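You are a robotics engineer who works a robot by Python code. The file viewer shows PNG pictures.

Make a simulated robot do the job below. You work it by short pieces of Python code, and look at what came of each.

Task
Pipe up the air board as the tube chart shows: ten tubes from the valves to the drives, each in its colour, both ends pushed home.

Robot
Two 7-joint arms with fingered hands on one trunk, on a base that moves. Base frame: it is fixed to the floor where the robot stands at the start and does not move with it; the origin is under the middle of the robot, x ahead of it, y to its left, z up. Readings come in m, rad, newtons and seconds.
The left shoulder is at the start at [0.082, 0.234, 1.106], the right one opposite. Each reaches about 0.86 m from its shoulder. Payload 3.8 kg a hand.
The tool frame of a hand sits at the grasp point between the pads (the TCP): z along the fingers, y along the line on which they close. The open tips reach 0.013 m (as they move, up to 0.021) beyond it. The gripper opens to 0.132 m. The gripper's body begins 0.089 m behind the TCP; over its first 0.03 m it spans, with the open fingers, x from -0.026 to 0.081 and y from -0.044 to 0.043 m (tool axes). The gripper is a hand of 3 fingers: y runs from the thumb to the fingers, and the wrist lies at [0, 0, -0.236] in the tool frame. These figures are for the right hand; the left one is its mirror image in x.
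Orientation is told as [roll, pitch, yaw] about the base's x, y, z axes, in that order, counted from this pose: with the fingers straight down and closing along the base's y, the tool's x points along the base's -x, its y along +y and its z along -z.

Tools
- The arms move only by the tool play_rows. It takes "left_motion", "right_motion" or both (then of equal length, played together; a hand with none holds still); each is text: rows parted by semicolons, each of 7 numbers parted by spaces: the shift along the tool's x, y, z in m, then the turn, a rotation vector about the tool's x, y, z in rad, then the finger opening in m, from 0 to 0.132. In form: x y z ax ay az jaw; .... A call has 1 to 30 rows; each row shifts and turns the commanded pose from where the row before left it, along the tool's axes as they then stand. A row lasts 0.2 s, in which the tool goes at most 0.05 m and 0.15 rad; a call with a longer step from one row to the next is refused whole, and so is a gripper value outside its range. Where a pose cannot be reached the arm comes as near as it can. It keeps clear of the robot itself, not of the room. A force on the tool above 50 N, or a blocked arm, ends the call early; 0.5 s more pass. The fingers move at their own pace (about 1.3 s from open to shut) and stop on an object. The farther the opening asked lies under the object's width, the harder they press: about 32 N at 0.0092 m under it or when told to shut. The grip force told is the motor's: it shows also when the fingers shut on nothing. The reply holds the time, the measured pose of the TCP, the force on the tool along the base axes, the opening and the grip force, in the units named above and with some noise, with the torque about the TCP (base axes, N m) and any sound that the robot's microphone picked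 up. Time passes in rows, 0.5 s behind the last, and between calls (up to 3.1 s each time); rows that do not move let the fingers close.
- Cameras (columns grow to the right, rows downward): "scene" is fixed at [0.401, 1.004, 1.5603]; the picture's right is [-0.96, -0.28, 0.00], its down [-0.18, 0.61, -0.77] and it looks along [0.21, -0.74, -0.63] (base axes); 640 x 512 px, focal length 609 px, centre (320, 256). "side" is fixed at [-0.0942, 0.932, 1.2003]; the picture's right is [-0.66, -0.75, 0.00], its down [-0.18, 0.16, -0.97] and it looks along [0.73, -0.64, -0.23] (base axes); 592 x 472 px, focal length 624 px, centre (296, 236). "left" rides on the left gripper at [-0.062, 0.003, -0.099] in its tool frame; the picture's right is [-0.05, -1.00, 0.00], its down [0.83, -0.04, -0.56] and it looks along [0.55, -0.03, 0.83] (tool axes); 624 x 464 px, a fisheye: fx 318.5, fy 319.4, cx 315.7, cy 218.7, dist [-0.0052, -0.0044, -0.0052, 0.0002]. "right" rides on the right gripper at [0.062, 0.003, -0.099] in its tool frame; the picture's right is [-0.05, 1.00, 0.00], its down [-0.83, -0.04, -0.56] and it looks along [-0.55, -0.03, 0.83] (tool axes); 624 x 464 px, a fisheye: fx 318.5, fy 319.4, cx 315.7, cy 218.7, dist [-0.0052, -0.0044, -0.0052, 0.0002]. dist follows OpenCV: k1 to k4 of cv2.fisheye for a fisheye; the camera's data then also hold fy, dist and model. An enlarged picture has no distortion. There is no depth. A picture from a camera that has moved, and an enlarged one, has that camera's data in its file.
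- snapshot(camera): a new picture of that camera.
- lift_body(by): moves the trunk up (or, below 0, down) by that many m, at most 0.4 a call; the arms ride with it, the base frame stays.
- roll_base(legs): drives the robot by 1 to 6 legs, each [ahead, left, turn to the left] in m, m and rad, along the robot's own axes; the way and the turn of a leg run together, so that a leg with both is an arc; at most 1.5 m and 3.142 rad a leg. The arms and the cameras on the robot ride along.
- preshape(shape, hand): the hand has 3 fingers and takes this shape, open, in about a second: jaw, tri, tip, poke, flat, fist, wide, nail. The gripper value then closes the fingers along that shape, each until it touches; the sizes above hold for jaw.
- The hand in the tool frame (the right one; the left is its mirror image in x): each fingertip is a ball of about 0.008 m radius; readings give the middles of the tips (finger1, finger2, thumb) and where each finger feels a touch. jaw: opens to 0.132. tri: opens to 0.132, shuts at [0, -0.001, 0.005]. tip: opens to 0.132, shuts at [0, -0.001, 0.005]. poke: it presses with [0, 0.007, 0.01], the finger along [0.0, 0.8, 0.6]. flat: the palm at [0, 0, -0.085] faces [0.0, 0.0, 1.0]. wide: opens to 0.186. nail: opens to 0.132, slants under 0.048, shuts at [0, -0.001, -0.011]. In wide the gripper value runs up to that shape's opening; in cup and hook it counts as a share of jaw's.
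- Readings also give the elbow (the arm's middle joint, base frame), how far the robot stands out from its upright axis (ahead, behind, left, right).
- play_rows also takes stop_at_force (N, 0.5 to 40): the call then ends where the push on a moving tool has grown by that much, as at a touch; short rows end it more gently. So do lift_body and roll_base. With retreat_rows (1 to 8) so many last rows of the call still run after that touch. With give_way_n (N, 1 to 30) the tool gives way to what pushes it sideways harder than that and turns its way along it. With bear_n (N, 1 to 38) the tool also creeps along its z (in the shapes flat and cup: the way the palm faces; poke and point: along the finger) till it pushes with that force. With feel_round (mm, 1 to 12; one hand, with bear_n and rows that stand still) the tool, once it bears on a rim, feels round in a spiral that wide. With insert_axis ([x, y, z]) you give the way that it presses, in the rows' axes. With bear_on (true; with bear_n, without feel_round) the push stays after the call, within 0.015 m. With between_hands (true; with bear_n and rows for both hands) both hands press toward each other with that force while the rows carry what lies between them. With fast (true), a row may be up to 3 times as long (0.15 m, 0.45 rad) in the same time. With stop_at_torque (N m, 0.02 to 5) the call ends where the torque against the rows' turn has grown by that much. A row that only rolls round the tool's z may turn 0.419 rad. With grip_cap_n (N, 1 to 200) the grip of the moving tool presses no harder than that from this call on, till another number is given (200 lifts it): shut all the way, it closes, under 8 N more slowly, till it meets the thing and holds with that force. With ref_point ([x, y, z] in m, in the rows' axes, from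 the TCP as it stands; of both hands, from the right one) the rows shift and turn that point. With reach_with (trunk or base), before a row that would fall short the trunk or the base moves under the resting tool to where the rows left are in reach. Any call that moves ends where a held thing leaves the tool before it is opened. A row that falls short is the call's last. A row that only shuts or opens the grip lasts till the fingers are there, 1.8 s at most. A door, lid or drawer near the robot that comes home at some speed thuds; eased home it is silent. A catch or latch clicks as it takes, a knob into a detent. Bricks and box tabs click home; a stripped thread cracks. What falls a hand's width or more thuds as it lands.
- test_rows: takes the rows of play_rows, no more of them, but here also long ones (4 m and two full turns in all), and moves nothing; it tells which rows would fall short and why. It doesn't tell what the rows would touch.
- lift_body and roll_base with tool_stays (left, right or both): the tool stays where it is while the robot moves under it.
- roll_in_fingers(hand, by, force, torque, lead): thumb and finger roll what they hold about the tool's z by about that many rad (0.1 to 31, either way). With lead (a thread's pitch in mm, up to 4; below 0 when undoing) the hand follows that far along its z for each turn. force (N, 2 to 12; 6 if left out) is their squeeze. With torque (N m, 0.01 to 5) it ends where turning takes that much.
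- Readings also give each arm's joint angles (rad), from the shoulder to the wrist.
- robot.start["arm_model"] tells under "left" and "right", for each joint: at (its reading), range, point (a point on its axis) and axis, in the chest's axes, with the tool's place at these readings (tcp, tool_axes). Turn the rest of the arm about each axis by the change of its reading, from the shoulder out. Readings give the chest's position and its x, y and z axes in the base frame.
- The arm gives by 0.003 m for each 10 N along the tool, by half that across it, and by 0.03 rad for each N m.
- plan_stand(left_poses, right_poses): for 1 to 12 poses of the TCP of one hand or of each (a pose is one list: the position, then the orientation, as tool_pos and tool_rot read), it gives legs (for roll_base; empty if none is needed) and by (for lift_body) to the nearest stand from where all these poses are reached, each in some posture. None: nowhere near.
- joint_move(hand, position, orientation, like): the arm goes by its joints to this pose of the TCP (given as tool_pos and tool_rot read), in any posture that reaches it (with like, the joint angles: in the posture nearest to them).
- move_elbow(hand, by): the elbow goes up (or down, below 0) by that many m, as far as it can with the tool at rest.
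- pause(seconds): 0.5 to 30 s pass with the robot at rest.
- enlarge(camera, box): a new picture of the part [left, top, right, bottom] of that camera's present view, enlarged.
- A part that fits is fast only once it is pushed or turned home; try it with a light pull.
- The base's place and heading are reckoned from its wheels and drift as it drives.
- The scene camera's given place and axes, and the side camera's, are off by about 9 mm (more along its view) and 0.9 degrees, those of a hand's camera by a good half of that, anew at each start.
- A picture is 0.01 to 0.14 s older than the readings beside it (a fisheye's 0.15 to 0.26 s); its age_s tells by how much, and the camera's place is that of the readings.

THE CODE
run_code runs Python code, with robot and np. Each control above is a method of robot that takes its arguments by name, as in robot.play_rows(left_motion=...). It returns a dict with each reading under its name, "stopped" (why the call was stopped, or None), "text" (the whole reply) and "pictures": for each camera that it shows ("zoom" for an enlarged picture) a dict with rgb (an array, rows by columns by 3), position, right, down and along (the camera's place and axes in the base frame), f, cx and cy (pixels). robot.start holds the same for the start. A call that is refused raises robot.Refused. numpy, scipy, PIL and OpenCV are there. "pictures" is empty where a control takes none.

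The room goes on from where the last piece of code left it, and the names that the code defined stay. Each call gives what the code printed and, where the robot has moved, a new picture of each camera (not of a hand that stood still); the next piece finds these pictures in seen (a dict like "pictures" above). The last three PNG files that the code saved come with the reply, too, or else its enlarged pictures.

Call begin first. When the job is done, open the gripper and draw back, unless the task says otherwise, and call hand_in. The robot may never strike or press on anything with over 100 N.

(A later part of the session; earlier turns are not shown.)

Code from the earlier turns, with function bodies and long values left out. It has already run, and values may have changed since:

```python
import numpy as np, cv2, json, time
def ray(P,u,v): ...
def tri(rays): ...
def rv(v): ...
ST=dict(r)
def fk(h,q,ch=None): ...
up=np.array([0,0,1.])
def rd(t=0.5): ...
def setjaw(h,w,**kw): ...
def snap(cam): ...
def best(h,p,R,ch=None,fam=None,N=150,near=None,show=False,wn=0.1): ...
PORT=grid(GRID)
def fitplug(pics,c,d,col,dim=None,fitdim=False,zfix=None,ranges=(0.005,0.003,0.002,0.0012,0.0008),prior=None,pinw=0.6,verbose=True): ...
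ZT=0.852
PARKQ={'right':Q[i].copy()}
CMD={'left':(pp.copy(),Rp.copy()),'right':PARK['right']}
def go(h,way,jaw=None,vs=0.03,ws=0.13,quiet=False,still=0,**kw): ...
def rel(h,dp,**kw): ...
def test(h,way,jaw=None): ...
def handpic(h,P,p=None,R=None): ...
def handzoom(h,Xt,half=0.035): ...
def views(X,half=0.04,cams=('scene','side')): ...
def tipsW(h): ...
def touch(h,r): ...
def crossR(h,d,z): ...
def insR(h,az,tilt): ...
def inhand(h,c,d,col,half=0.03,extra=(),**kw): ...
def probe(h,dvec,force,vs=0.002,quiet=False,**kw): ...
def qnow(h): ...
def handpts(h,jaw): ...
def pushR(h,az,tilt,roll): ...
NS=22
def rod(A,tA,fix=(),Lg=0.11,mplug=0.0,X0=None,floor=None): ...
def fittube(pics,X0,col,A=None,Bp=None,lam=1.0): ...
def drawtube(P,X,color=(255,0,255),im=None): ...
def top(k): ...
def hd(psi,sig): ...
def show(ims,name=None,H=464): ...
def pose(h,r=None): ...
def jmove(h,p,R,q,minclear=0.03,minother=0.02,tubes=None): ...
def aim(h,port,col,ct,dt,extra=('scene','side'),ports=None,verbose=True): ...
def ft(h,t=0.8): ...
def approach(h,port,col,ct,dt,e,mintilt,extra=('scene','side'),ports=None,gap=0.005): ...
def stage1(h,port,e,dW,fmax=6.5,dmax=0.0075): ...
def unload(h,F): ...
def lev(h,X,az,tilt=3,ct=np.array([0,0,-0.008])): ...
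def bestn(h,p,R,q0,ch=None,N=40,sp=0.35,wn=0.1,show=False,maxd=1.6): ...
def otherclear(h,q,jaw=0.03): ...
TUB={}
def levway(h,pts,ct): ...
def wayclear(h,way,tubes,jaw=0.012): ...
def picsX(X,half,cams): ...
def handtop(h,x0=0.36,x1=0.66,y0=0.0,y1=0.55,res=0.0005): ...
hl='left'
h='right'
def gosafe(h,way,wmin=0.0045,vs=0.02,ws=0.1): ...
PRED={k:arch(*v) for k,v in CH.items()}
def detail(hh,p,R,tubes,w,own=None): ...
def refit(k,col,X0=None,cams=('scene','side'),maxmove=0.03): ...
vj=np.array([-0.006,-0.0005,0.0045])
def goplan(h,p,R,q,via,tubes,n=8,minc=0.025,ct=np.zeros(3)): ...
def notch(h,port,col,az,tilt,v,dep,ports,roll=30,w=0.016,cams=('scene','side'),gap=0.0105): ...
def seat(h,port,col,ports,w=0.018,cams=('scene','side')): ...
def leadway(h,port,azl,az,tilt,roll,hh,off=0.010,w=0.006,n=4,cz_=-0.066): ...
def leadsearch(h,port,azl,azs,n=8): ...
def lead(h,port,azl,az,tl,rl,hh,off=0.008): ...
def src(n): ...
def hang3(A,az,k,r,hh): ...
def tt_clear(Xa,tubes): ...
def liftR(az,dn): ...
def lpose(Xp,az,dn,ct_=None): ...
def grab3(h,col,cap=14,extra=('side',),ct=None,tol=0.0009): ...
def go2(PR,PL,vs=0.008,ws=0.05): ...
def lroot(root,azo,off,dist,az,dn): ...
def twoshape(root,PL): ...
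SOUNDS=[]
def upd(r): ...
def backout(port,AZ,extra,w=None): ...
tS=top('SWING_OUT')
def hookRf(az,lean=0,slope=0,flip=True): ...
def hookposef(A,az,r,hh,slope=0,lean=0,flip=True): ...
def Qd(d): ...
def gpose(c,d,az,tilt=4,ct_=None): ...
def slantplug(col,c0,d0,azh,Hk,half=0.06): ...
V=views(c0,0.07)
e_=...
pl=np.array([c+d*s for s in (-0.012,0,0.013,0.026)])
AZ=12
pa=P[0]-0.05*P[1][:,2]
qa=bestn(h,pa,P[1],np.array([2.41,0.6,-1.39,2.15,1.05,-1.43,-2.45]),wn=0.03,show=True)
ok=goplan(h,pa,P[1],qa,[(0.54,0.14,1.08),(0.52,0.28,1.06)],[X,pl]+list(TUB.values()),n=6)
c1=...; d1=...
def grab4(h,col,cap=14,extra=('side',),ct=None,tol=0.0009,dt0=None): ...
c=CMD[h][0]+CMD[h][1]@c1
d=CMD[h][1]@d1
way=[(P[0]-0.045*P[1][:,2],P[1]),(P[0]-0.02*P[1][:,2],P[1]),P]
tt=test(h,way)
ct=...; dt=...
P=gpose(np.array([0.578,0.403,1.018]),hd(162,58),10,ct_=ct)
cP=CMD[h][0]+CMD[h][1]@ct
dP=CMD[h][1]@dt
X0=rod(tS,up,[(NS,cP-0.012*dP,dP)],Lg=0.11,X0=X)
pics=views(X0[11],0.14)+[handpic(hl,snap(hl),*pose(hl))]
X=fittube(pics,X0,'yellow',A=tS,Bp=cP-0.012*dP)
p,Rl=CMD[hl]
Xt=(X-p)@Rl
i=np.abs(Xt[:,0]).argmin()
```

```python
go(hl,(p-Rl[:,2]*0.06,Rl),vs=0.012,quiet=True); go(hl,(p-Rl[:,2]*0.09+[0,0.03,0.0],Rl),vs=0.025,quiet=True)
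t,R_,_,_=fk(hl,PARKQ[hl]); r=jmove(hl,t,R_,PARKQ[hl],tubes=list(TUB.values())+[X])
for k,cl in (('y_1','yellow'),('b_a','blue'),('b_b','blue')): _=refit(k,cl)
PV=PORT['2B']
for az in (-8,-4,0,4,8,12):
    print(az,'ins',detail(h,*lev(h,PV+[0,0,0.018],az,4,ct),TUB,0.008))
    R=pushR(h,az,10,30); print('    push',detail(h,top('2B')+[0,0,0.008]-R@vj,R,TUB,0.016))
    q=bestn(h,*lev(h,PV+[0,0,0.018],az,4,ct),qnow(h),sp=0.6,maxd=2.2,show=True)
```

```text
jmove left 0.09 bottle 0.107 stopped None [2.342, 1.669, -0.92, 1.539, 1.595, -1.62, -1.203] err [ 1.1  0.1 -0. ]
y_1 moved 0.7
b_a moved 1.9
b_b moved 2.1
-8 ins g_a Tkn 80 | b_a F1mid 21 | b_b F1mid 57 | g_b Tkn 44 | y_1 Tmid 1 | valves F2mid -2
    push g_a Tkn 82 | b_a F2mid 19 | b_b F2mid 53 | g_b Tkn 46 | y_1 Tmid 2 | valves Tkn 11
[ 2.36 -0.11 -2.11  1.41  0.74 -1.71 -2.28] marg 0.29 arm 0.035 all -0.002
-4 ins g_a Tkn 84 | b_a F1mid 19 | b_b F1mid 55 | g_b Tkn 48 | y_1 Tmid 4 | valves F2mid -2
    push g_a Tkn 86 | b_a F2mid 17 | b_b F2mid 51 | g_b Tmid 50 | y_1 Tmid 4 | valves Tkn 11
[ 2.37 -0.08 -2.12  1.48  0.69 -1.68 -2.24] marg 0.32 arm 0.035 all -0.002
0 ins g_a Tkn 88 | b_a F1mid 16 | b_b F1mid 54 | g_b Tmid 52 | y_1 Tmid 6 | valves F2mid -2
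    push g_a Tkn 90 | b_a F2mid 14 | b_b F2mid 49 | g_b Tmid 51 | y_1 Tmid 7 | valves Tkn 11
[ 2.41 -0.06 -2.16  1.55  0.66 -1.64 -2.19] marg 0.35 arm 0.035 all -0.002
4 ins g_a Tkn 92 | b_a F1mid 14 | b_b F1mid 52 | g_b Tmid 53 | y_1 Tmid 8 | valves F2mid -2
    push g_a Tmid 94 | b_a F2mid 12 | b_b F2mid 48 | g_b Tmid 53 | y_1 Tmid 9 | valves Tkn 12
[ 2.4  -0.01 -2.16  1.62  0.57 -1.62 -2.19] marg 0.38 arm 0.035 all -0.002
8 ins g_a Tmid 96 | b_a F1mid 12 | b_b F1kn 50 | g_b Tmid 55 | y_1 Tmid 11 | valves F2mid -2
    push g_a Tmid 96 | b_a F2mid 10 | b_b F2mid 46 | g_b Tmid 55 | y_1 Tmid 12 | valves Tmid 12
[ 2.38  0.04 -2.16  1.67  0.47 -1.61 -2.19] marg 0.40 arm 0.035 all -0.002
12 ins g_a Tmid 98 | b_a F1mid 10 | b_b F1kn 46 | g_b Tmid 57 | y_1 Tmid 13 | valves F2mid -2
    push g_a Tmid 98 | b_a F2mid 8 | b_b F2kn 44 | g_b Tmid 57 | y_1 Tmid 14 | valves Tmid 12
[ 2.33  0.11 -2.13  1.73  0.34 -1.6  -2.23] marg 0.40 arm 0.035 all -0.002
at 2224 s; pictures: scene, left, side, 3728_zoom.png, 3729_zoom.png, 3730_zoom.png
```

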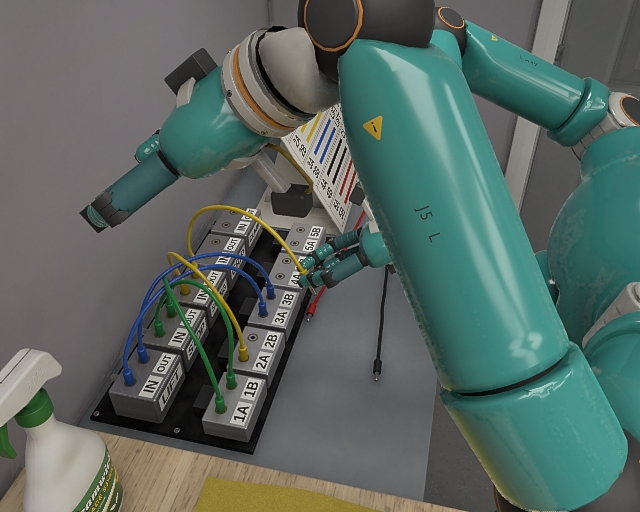

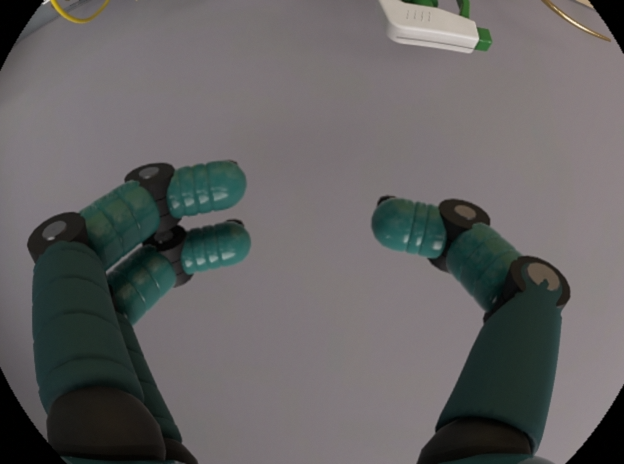

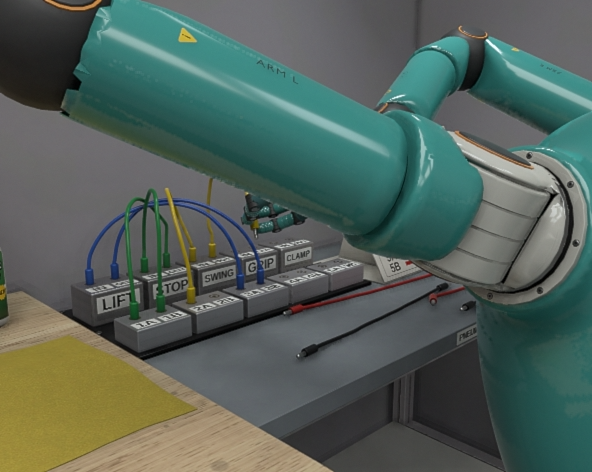

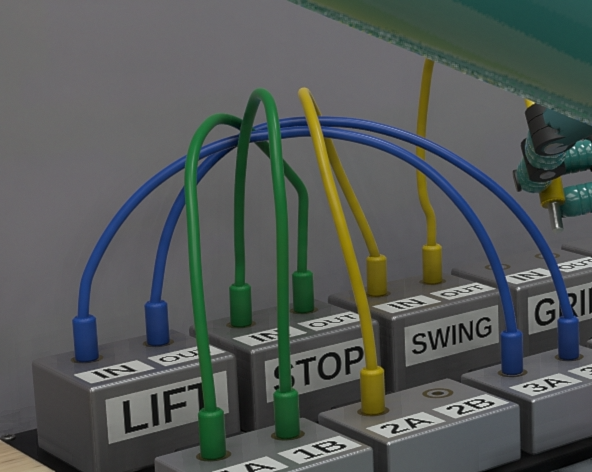

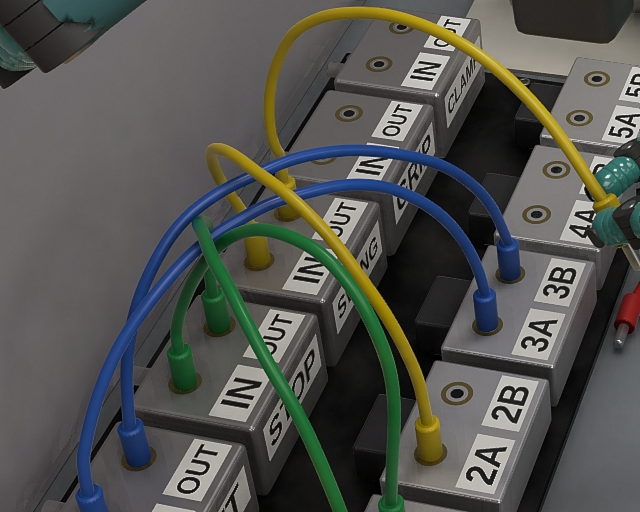

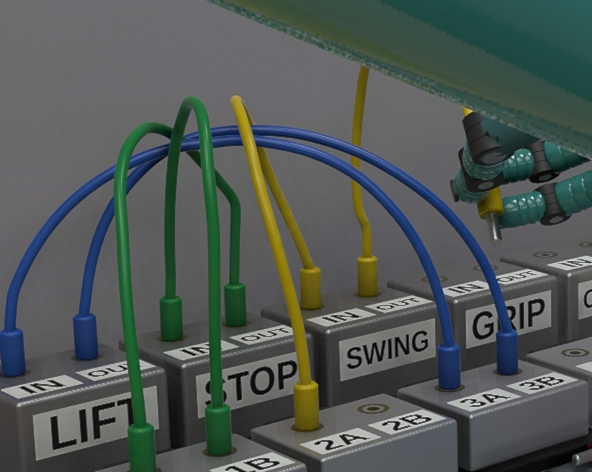

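```python
AZ=8; TT=list(TUB.values())
way=[gpose(np.array([0.595,0.408,0.995]),hd(162,75),9,ct_=ct)]+levway(h,[([0.612,0.411,0.96],AZ,4),([0.638,0.414,0.94],AZ,4),(PV+[0,0,0.041],AZ,4)],ct)
wayclear(h,way,TT,jaw=0.008); tt=test(h,way); print(tt[:300])
if 'every row' in tt:
    ok=gosafe(h,way,wmin=0.004,vs=0.007,ws=0.05); rd(); print(ft(h)[0])
    PP=['2B','GRIP_IN','4A','4B']
    ct,dt,e,dW,im2=aim(h,'2B','yellow',ct,dt,ports=PP); show(im2)
```

```text
room 0.087 tubes [0.134 0.075 0.089 0.092 0.073]
room 0.050 tubes [0.119 0.053 0.077 0.081 0.052]
room 0.028 tubes [0.104 0.031 0.058 0.066 0.029]
room 0.021 tubes [0.096 0.013 0.046 0.056 0.012]
every row is in reach
8.9 8.9 8.9 8.9 
[-0.16 -0.05  0.19]
locate [('2B', 0.93), ('4A', 0.94)] dp [0.4 0.2 1.1] dr [ 0.05 -0.   -0.1 ] res 0.04
ct [-2.6  0.6  4.3] dt [-0.995 -0.099  0.029] tip-port [-2.2  1.6 17. ] d [-0.052  0.096 -0.994] inl 77
at 2231 s; pictures: scene, right, side, v0218.png
```

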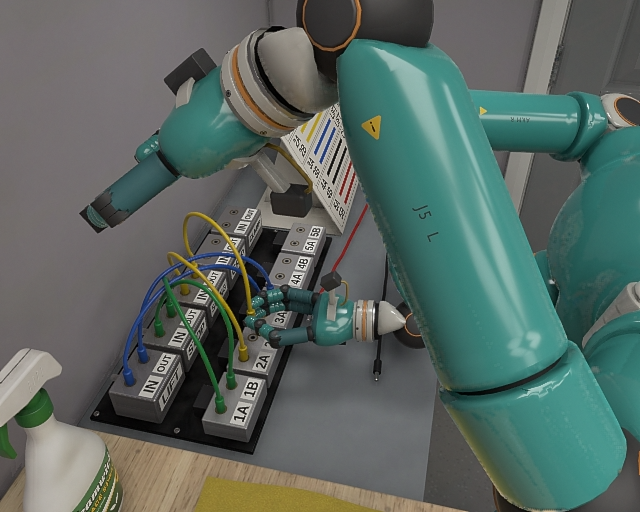

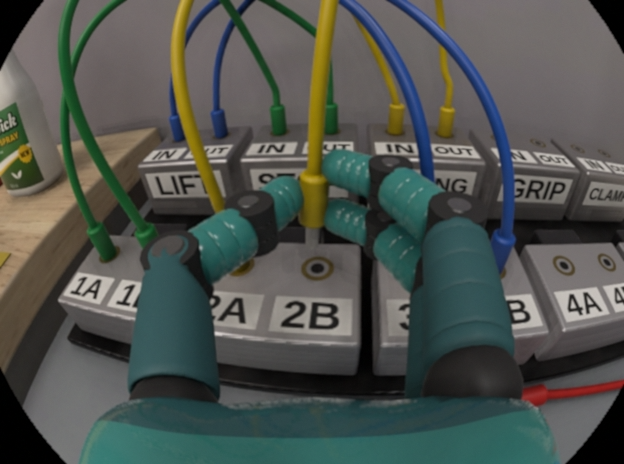

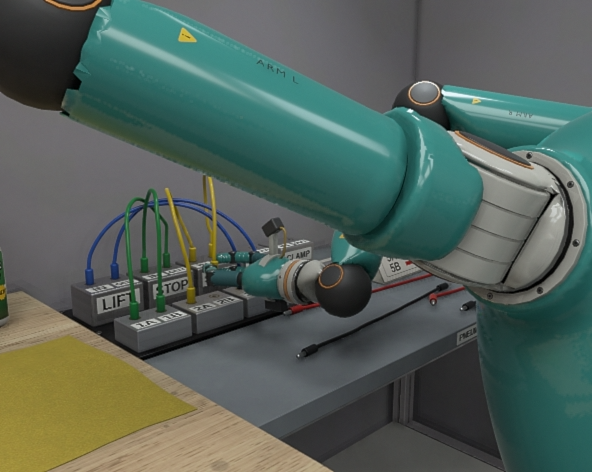

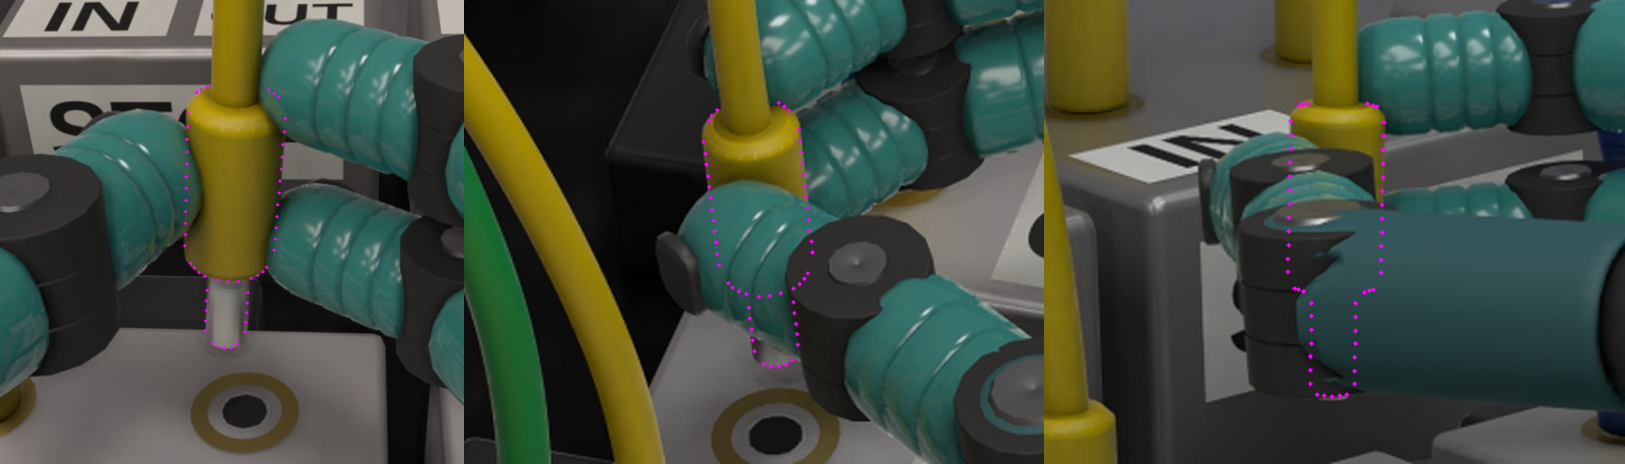

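```python
ct,dt,e,dW,ims,jump=approach(h,'2B','yellow',ct,dt,e,2.5,ports=PP); ptop=None
if jump<0.0015 and np.linalg.norm(e[:2])<0.002:
    dep,F=stage1(h,'2B',e,dW,fmax=6.5,dmax=0.008)
    ct,dt,e,dW,im2=aim(h,'2B','yellow',ct,dt,ports=PP); ims=ims[:1]+im2
show(ims)
```

```text
locate [('2B', 0.83), ('GRIP_IN', 0.8), ('4A', 0.9), ('4B', 0.9)] dp [ 0.8 -0.8  1.9] dr [-0.06 -0.06 -0.07] res 0.07
ct [-2.4  0.6  4. ] dt [-0.993 -0.117  0.018] tip-port [-0.8  0.5  5.7] d [-0.027  0.017 -0.999] inl 76
in-hand tip change 0.8 mm
0.2/0.2 F[-0.5, 0.4, -0.1] T0.05 w8.9
1.4/0.5 F[-0.4, 0.0, 1.5] T0.06 w8.9
2.6/1.8 F[-0.9, -0.3, 1.4] T0.05 w8.9
3.8/2.5 F[-1.1, -0.6, 2.2] T0.04 w9.1
5.0/3.1 F[-1.1, -0.7, 3.2] T0.07 w9.1
6.2/3.8 F[-1.3, -0.2, 4.1] T0.06 w9.1
7.4/5.7 F[-0.8, -1.0, 2.9] T0.07 w9.1
8.6/6.4 F[-0.7, -0.4, 3.7] T0.04 w9.1
9.8/6.9 F[-0.5, -1.5, 4.9] T0.04 w9.1
11.0/7.8 F[-1.0, -0.9, 5.4] T0.05 w9.1
12.2/7.9 F[-2.0, -0.9, 7.3] T0.04 w9.1
locate [('GRIP_IN', 0.83), ('4A', 0.92)] dp [ 0.  -0.7  1.1] dr [-0.05 -0.07 -0.02] res 0.02
ct [-2.3  0.8  4.2] dt [-0.993 -0.114 -0.011] tip-port [-0.4  0.1 -9.5] d [-0.049  0.012 -0.999] inl 68
at 2244 s; pictures: scene, right, side, v0219.png
```

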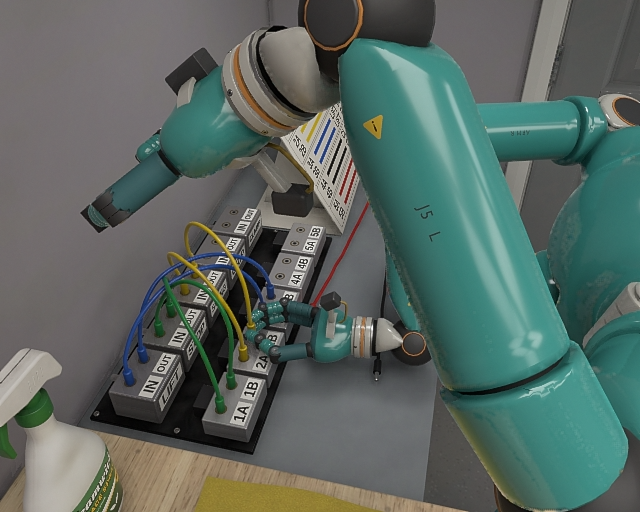

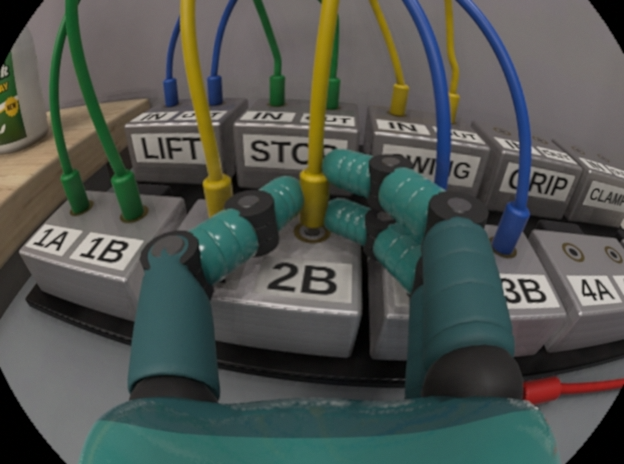

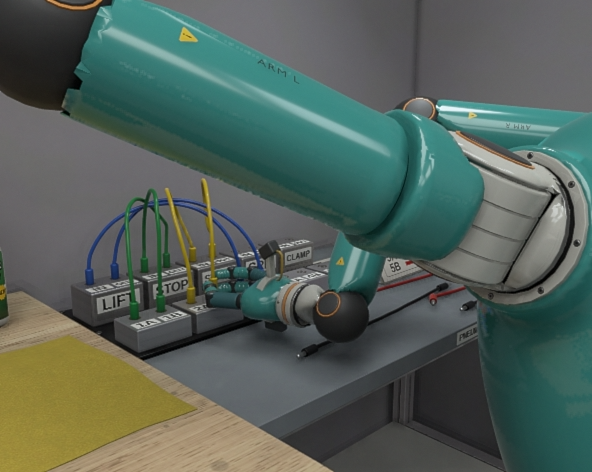

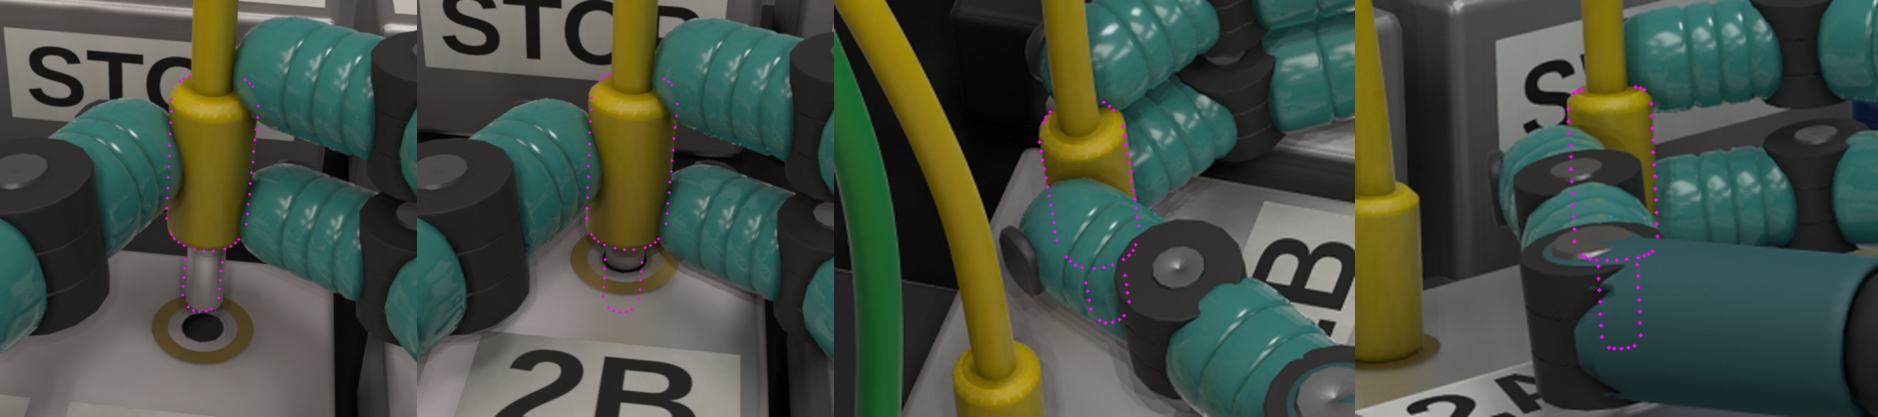

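```python
unload(h,F)
PN=['GRIP_IN','GRIP_OUT','4A','4B']
ptop,ims=notch(h,'2B','yellow',AZ,10,vj,0.0093,PN)
if ptop is not None:
    setjaw(h,0.0,grip_cap_n=14); rd(); print(ST[h+'_grip_width'],ft(h)[0]); p,R=pose(h)
    ims=ims+[handzoom(h,vj,0.03)['rgb']]
show(ims)
```

```text
F [-0.09 -0.05  0.16]
no rings
2B depth 9.9 lean [-1.9  1.4] inl 55
notch error [ 0.6 -0.5 -2.1]
0.0 [-0.59  0.33  0.08]
at 2254 s; pictures: scene, right, side, v0220.png
```

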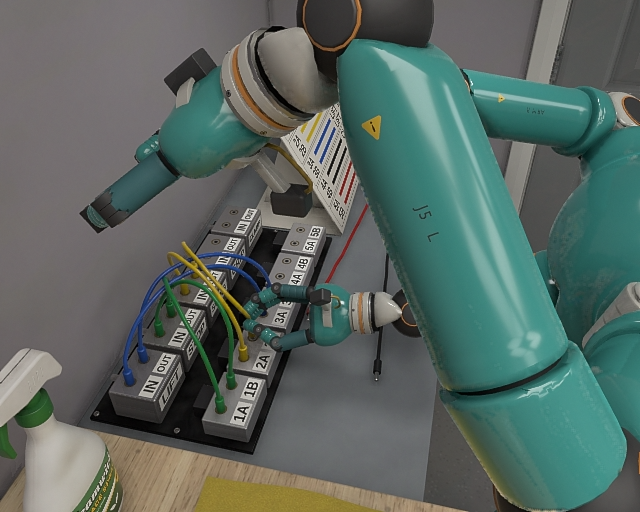

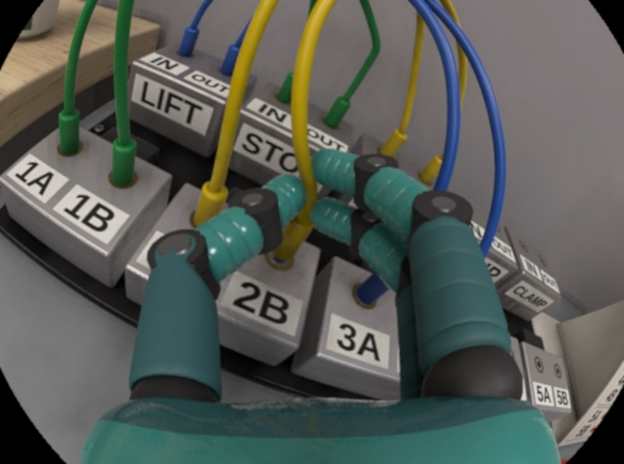

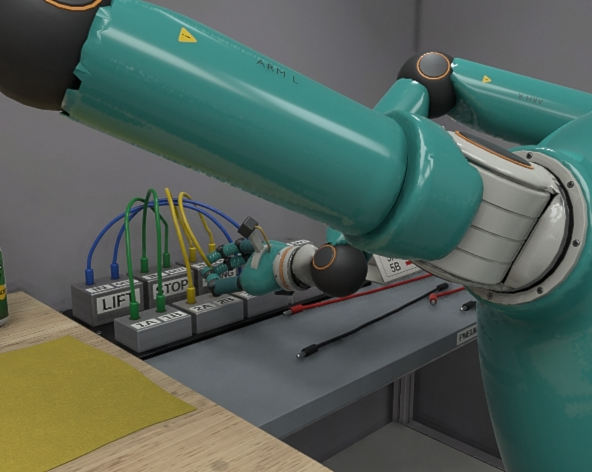

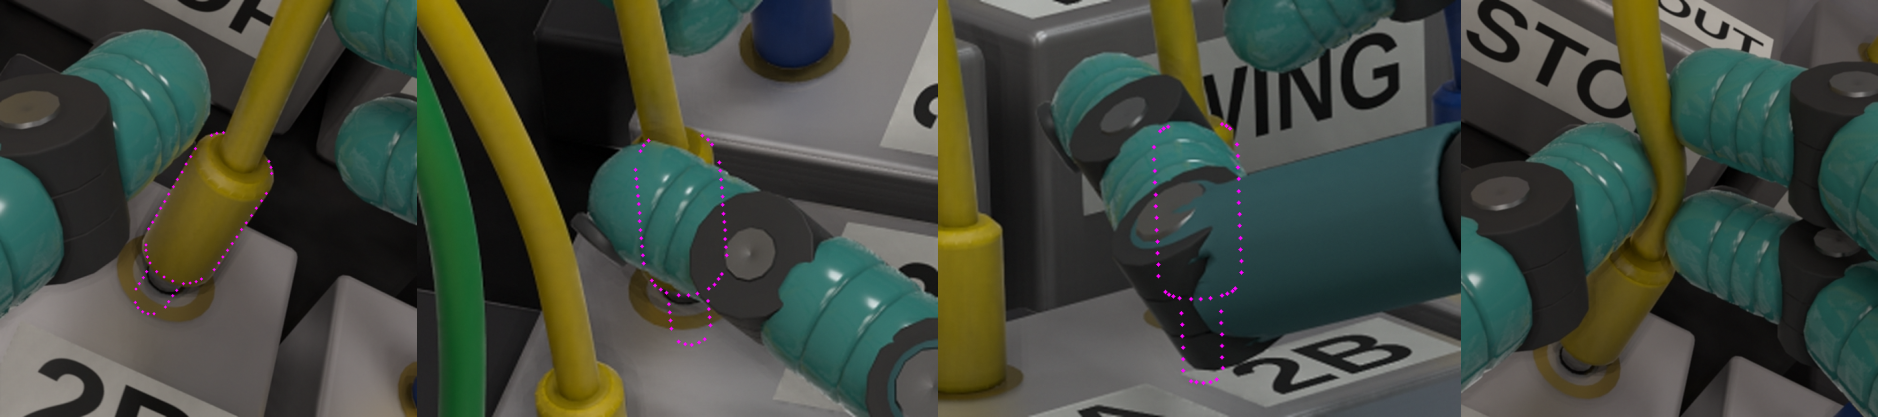

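```python
PN=['4A','4B','5A','5B']
sn=seat(h,'2B','yellow',PN); print(sn,SOUNDS)
```

```text
SOUND ['heard: snap']
1.1mm F[-0.5, 0.3, 3.5] w0.0 
1.7mm F[-0.3, 0.7, 5.3] w0.0 
2.8mm F[-0.4, 0.1, 7.2] w0.0 
3.9mm F[-1.6, 0.6, 9.5] w0.0 
4.0mm F[-0.3, 0.9, 10.2] w0.0 
4.9mm F[-0.9, 0.0, 11.5] w0.0 
5.2mm F[-0.7, 0.4, 13.5] w0.0 
9.6mm F[-1.7, 0.1, 11.0] w0.0 ['heard: snap'] 
lat [-0.6  0.3  0. ]
right at [0.6559 0.4202 0.9264] cmd-meas [ 0.4 -1.2 -6.5] 0.8deg F [-2.0, 1.3, 13.6] w 0.0 g 13.5 q [ 2.46  0.08 -2.12  1.7   0.57 -1.51 -2.74]
home push [-2.03  0.99 13.27]
2B depth 16.1 lean [ 0.6 -2.6] inl 40
True [(None, ['heard: snap'])]
at 2268 s; pictures: scene, right, side, v0221.png
```

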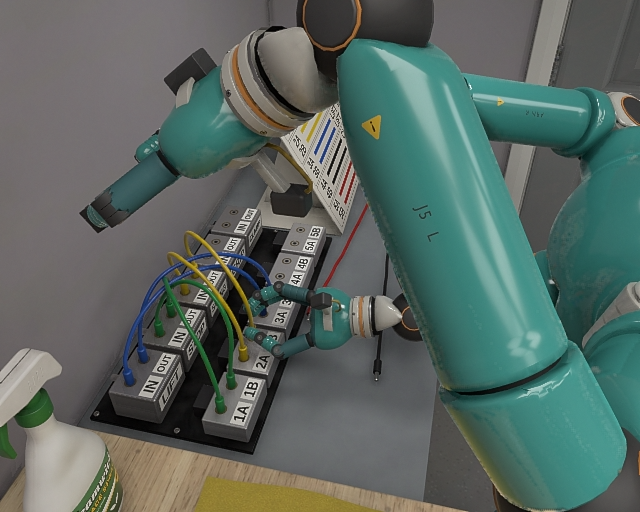

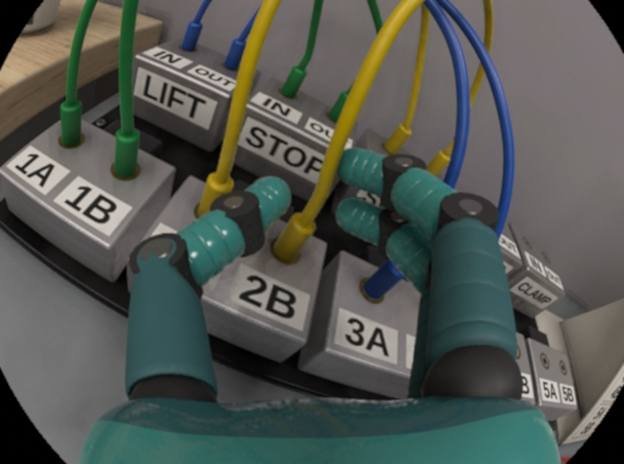

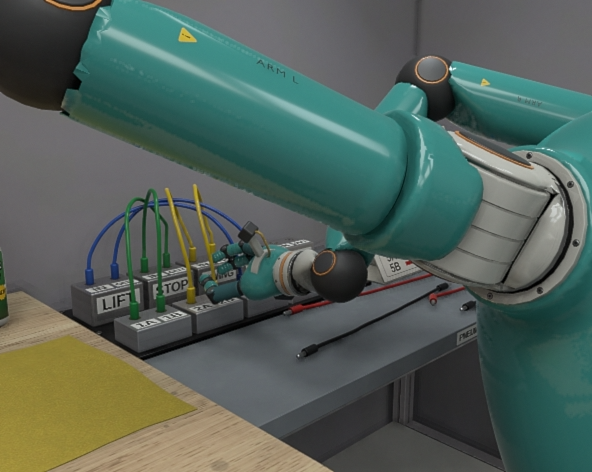

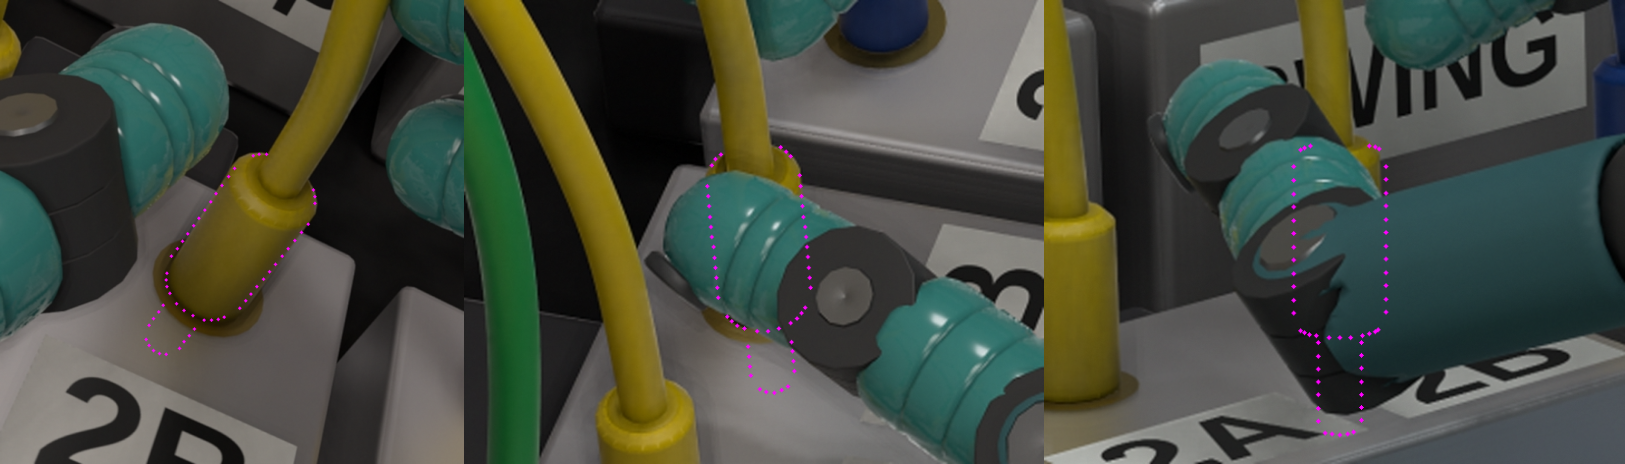

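```python
ok=backout('2B',AZ,[([0.585,0.405,0.99],15,20)]); print(ok)
RP2=(np.array([0.52,-0.27,1.13]),insR(h,5,35))
def farpark(via):
    q2=bestn(h,*RP2,np.array([2.4,2.2,-1.6,2.1,-1.3,0.8,-1.5]),wn=0.05,show=True,maxd=2.0,sp=0.4)
    return goplan(h,*RP2,q2,via,list(TUB.values()),n=8)
if ok:
    ims=refit('y_2','yellow',PRED['y_2'].copy(),maxmove=0.05)
    for k,cl in (('y_1','yellow'),('b_a','blue'),('b_b','blue')): _=refit(k,cl)
    print(np.round(TUB['y_2'][::3],3))
    ok=farpark([(0.56,0.27,1.06),(0.54,0.08,1.1),(0.51,-0.12,1.12)])
    show(ims+[P['rgb'] for P in views(PORT['2B']+[0,0.02,0.02],0.045)])
```

```text
room 0.013 tubes [0.094 0.012 0.047 0.054 0.012]
room 0.015 tubes [0.095 0.015 0.048 0.056 0.015]
room 0.015 tubes [0.099 0.02  0.049 0.06  0.02 ]
room 0.019 tubes [0.109 0.035 0.061 0.072 0.036]
[-0.17  0.09 -0.08] [-0.04  0.    0.17] [0.   0.29 0.02] [-0.07 -0.02  0.27] True
y_2 moved 23.7
y_1 moved 0.7
b_a moved 2.0
b_b moved 1.2
[[0.661 0.415 0.915]
 [0.661 0.421 0.961]
 [0.672 0.423 1.006]
 [0.7   0.413 1.041]
 [0.739 0.391 1.052]
 [0.772 0.366 1.033]
 [0.788 0.347 0.994]
 [0.794 0.33  0.95 ]]
[ 2.45  2.49 -1.53  1.98 -1.3   1.11 -1.62] marg 0.08 arm 0.058 all 0.051
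clear 0.048 other 0.194 tubes 0.068
right at [ 0.52   -0.2697  1.1289] cmd-meas [ 0.  -0.3  1.1] 0.4deg F [0.0, 0.4, 0.6] w 0.0188 g 0.0 q [ 2.34  2.49 -1.5   1.98 -1.25  1.03 -1.65]
at 2287 s; pictures: scene, right, side, v0222.png
```

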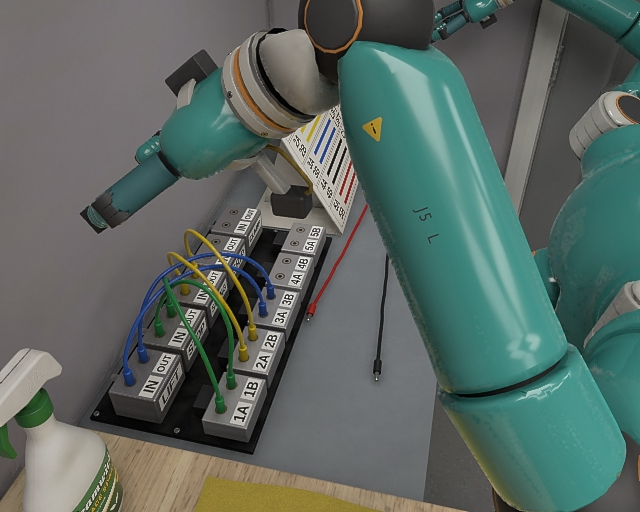

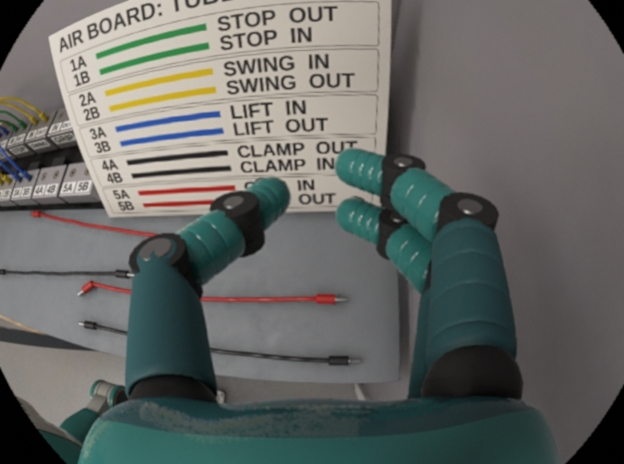

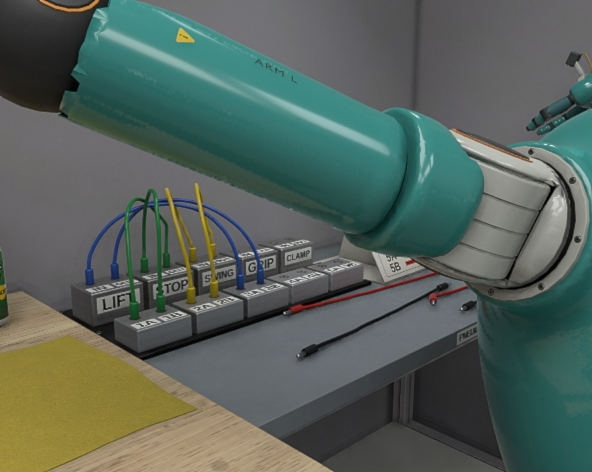

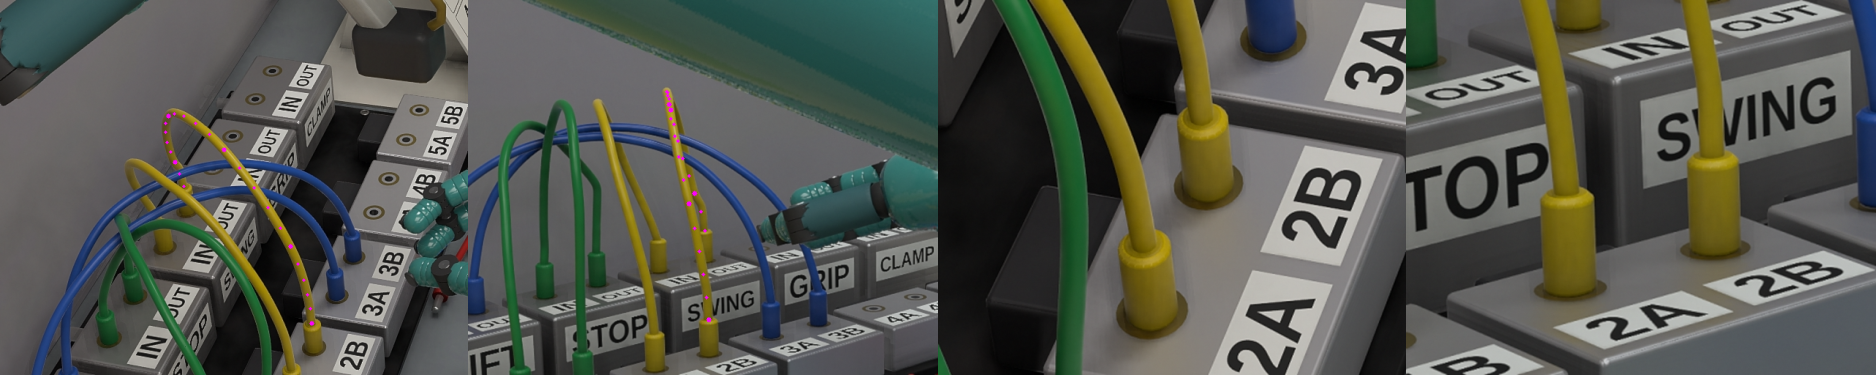

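```python
c=np.array([0.478,0.088,0.858]); d=hd(135,0); R=crossR(hl,d,-up); pp=np.array([c[0],c[1],ZT-0.003])
qd=best(hl,pp,R,fam=-1,near=np.array([2.1,0.2,-1.2,1.3,1.5,-1.5,2.2]),wn=0.05,show=True); q=best(hl,pp+[0,0,0.08],R,fam=-1,near=qd,wn=0.2,show=True)
setjaw(hl,0.018,grip_cap_n=200)
ok=goplan(hl,pp+[0,0,0.08],R,q,[(0.56,0.47,1.2),(0.5,0.25,1.06)],list(TUB.values()),n=8)
if ok:
    rd(); show([handtop(hl,0.38,0.62,-0.05,0.25,0.0004)])
```

```text
left [ 2.12  0.17 -1.43  1.4   1.65 -1.44  2.46] marg 0.54 clear 0.103 elbow [0.48 0.39 1.12]
left [ 2.34  0.23 -1.46  1.39  1.89 -1.44  2.42] marg 0.57 clear 0.084 elbow [0.47 0.39 1.19]
clear 0.080 other 0.264 tubes 0.180
left at [0.4779 0.088  0.9293] cmd-meas [ 0.1 -0.  -0.3] 0.2deg F [0.5, 0.0, -0.1] w 0.0168 g 0.2 q [ 2.33  0.22 -1.44  1.38  1.88 -1.46  2.41]
at 2299 s; pictures: scene, left, side, v0223.png
```

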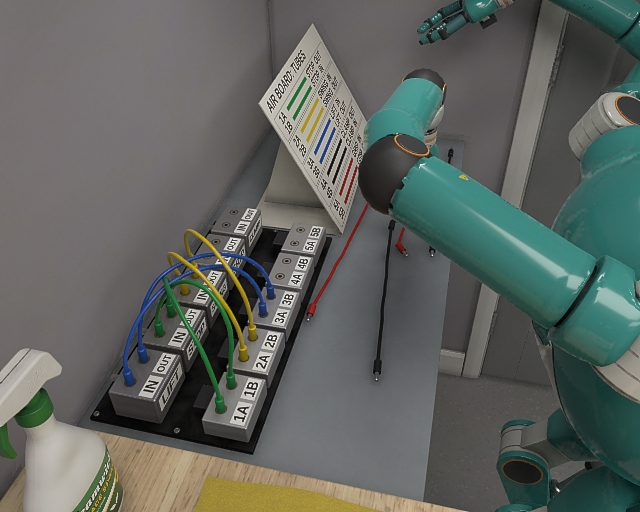

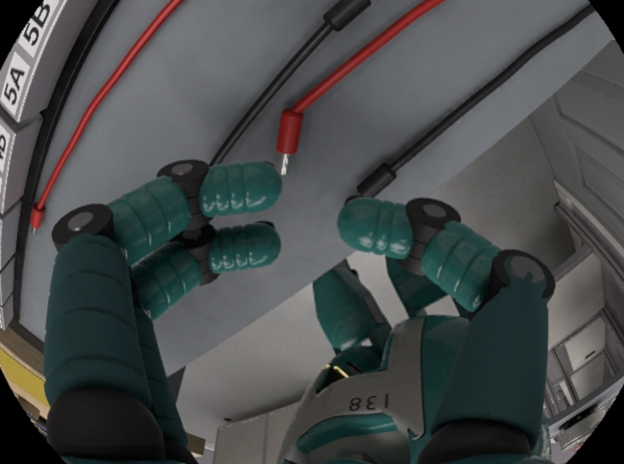

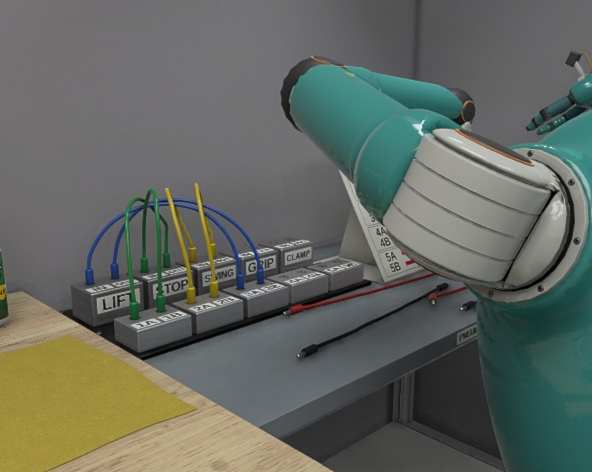

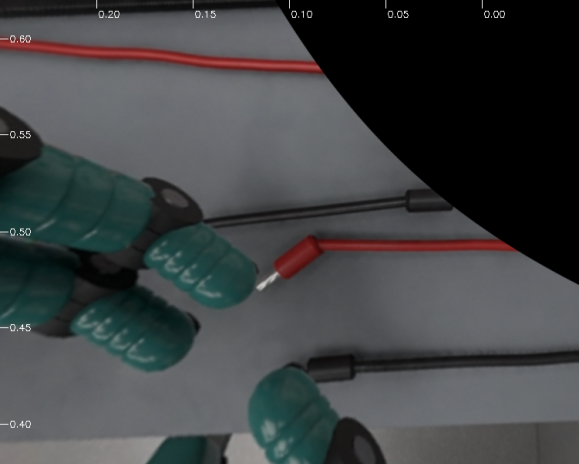

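```python
def dragpose(xy,z,azx=0,roll=12,w=0.05):
    R=crossR(hl,hd(azx,0),-up); R=rv(R[:,0]*np.radians(roll))@R
    if R[2,1]>0: R=rv(R[:,0]*np.radians(-2*roll))@R
    return R
setjaw(hl,0.05); rd(); print(ST['left_fingertips'])
tp=np.array(ST['left_fingertips']); fm=tp[:2].mean(0)
Rg=dragpose(None,None); print(np.round(Rg,2))
def dp_(x,y,z): return np.array([x,y,z])-Rg@fm,Rg
H=handpts(hl,0.05)
for xy in ((0.504,0.15),(0.594,0.19)):
    P=dp_(*xy,ZT+0.0105); print(xy,'tips z',np.round((P[0]+tp@Rg.T)[:,2]-ZT,4),detail(hl,*P,TUB,0.05)); bestn(hl,*P,np.array([2.2,0.3,-1.4,1.4,1.7,-1.45,0.1]),show=True)
P=dp_(0.504,0.15,ZT+0.06); q=bestn(hl,*P,np.array([2.2,0.3,-1.4,1.4,1.7,-1.45,0.1]))
r=jmove(hl,*P,q,tubes=list(TUB.values())); go(hl,dp_(0.504,0.15,ZT+0.03),quiet=True); rd()
show([handtop(hl,0.42,0.64,0.02,0.33,0.0004),snap(hl)['rgb']])
```

```text
[[-0.0124, 0.0335, -0.0091], [0.0124, 0.0333, -0.0089], [0.0001, -0.0345, -0.0099]]
[[ 1.    0.    0.  ]
 [ 0.   -0.98  0.21]
 [ 0.   -0.21 -0.98]]
(0.504, 0.15) tips z [0.0106 0.0104 0.0255] g_a Tkn 328 | b_a Tkn 196 | b_b Tkn 173 | g_b Tkn 308 | y_1 Tkn 264 | y_2 Tkn 232 | table F1tip -11
[ 2.23  0.33 -1.59  1.51  1.81 -1.51  0.04] marg 0.50 arm 0.114 all 0.007
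(0.594, 0.19) tips z [0.0106 0.0104 0.0255] g_a Tkn 235 | b_a Tkn 106 | b_b Tkn 77 | g_b Tkn 237 | y_1 Tkn 188 | y_2 Tkn 150 | table F1tip -11
[ 2.21  0.39 -1.66  1.3   1.82 -1.5  -0.25] marg 0.50 arm 0.105 all 0.007
jmove left 0.038 table 0.261 stopped None [2.34, 0.358, -1.592, 1.506, 1.925, -1.534, 0.003] err [ 0.3 -1.5  1.5]
at 2305 s; pictures: scene, left, side, v0224.png
```

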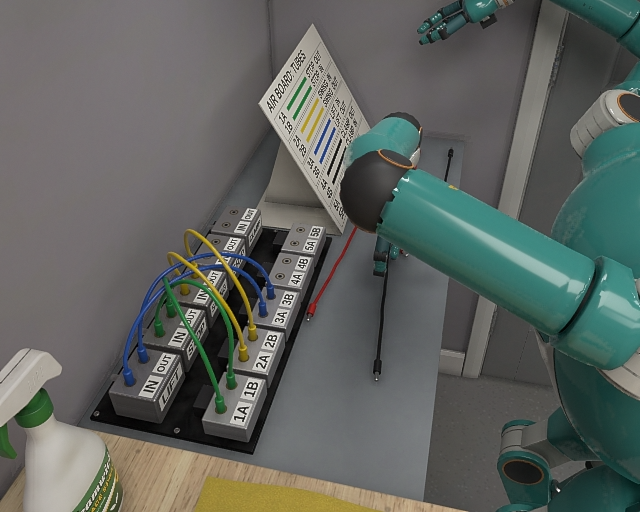

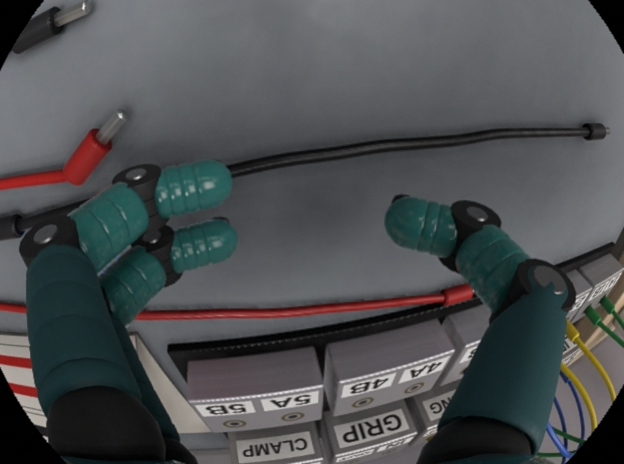

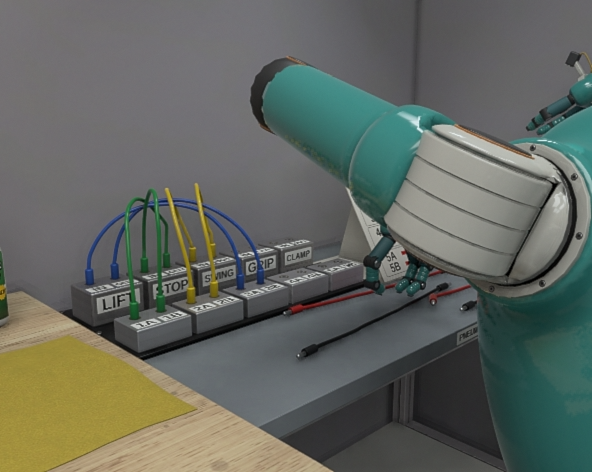

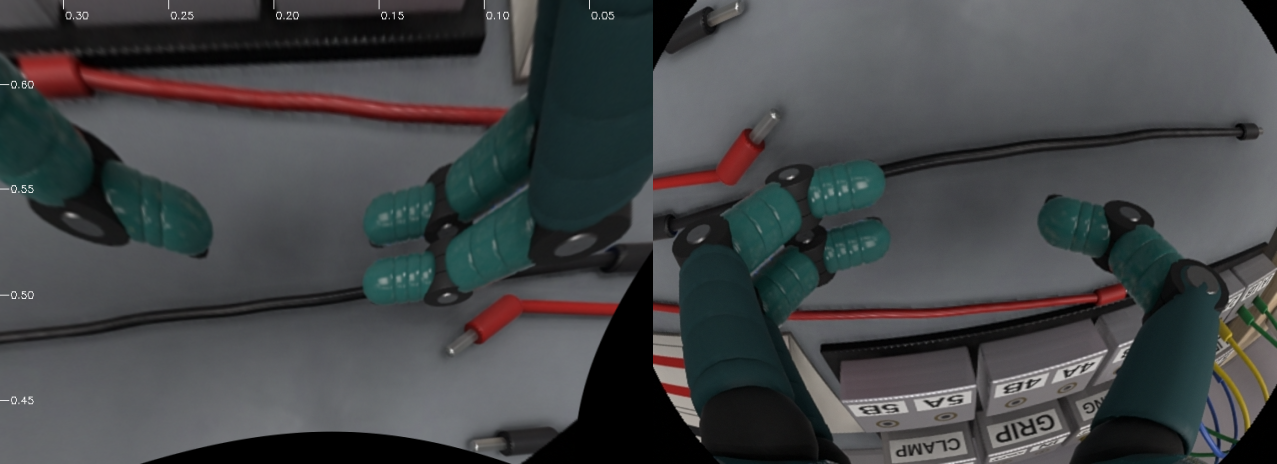

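```python
def dragit(x,y,dx,dy=0):
    go(hl,dp_(x,y,ZT+0.03),quiet=True,vs=0.015); go(hl,dp_(x,y,ZT+0.019),quiet=True,vs=0.006)
    probe(hl,[0,0,-0.013],1.5); z=(tipsW(hl)[:2,2].mean()-ZT)*1e3; print('tips z %.1f'%z)
    if z>13.5: rel(hl,[0,0,0.02],quiet=True); return False
    rel(hl,[0,0,0.0012],quiet=True); r,s=probe(hl,[dx,dy,0],4,vs=0.004); rel(hl,[-np.sign(dx)*0.002,0,0],quiet=True); rel(hl,[0,0,0.03],vs=0.008,quiet=True); return True
ok=dragit(0.5025,0.15,0.03); rd(); im0=handtop(hl,0.42,0.64,0.02,0.33,0.0004)
if ok: ok=dragit(0.5935,0.19,-0.045)
rel(hl,[0,0,0.04],quiet=True); rd()
show([im0,handtop(hl,0.42,0.64,0.02,0.36,0.0004)])
```

```text
probe 13.0 of 13.0 mm free F [-0.3, -0.1, 0.6] touch None []
tips z 6.3
probe 30.0 of 30.0 mm free F [-1.1, -0.2, 1.0] touch None []
probe 13.0 of 13.0 mm free F [0.4, 0.1, 0.9] touch None []
tips z 6.1
probe 45.0 of 45.0 mm free F [-0.2, -0.4, -0.1] touch None []
at 2323 s; pictures: scene, left, side, v0225.png
```

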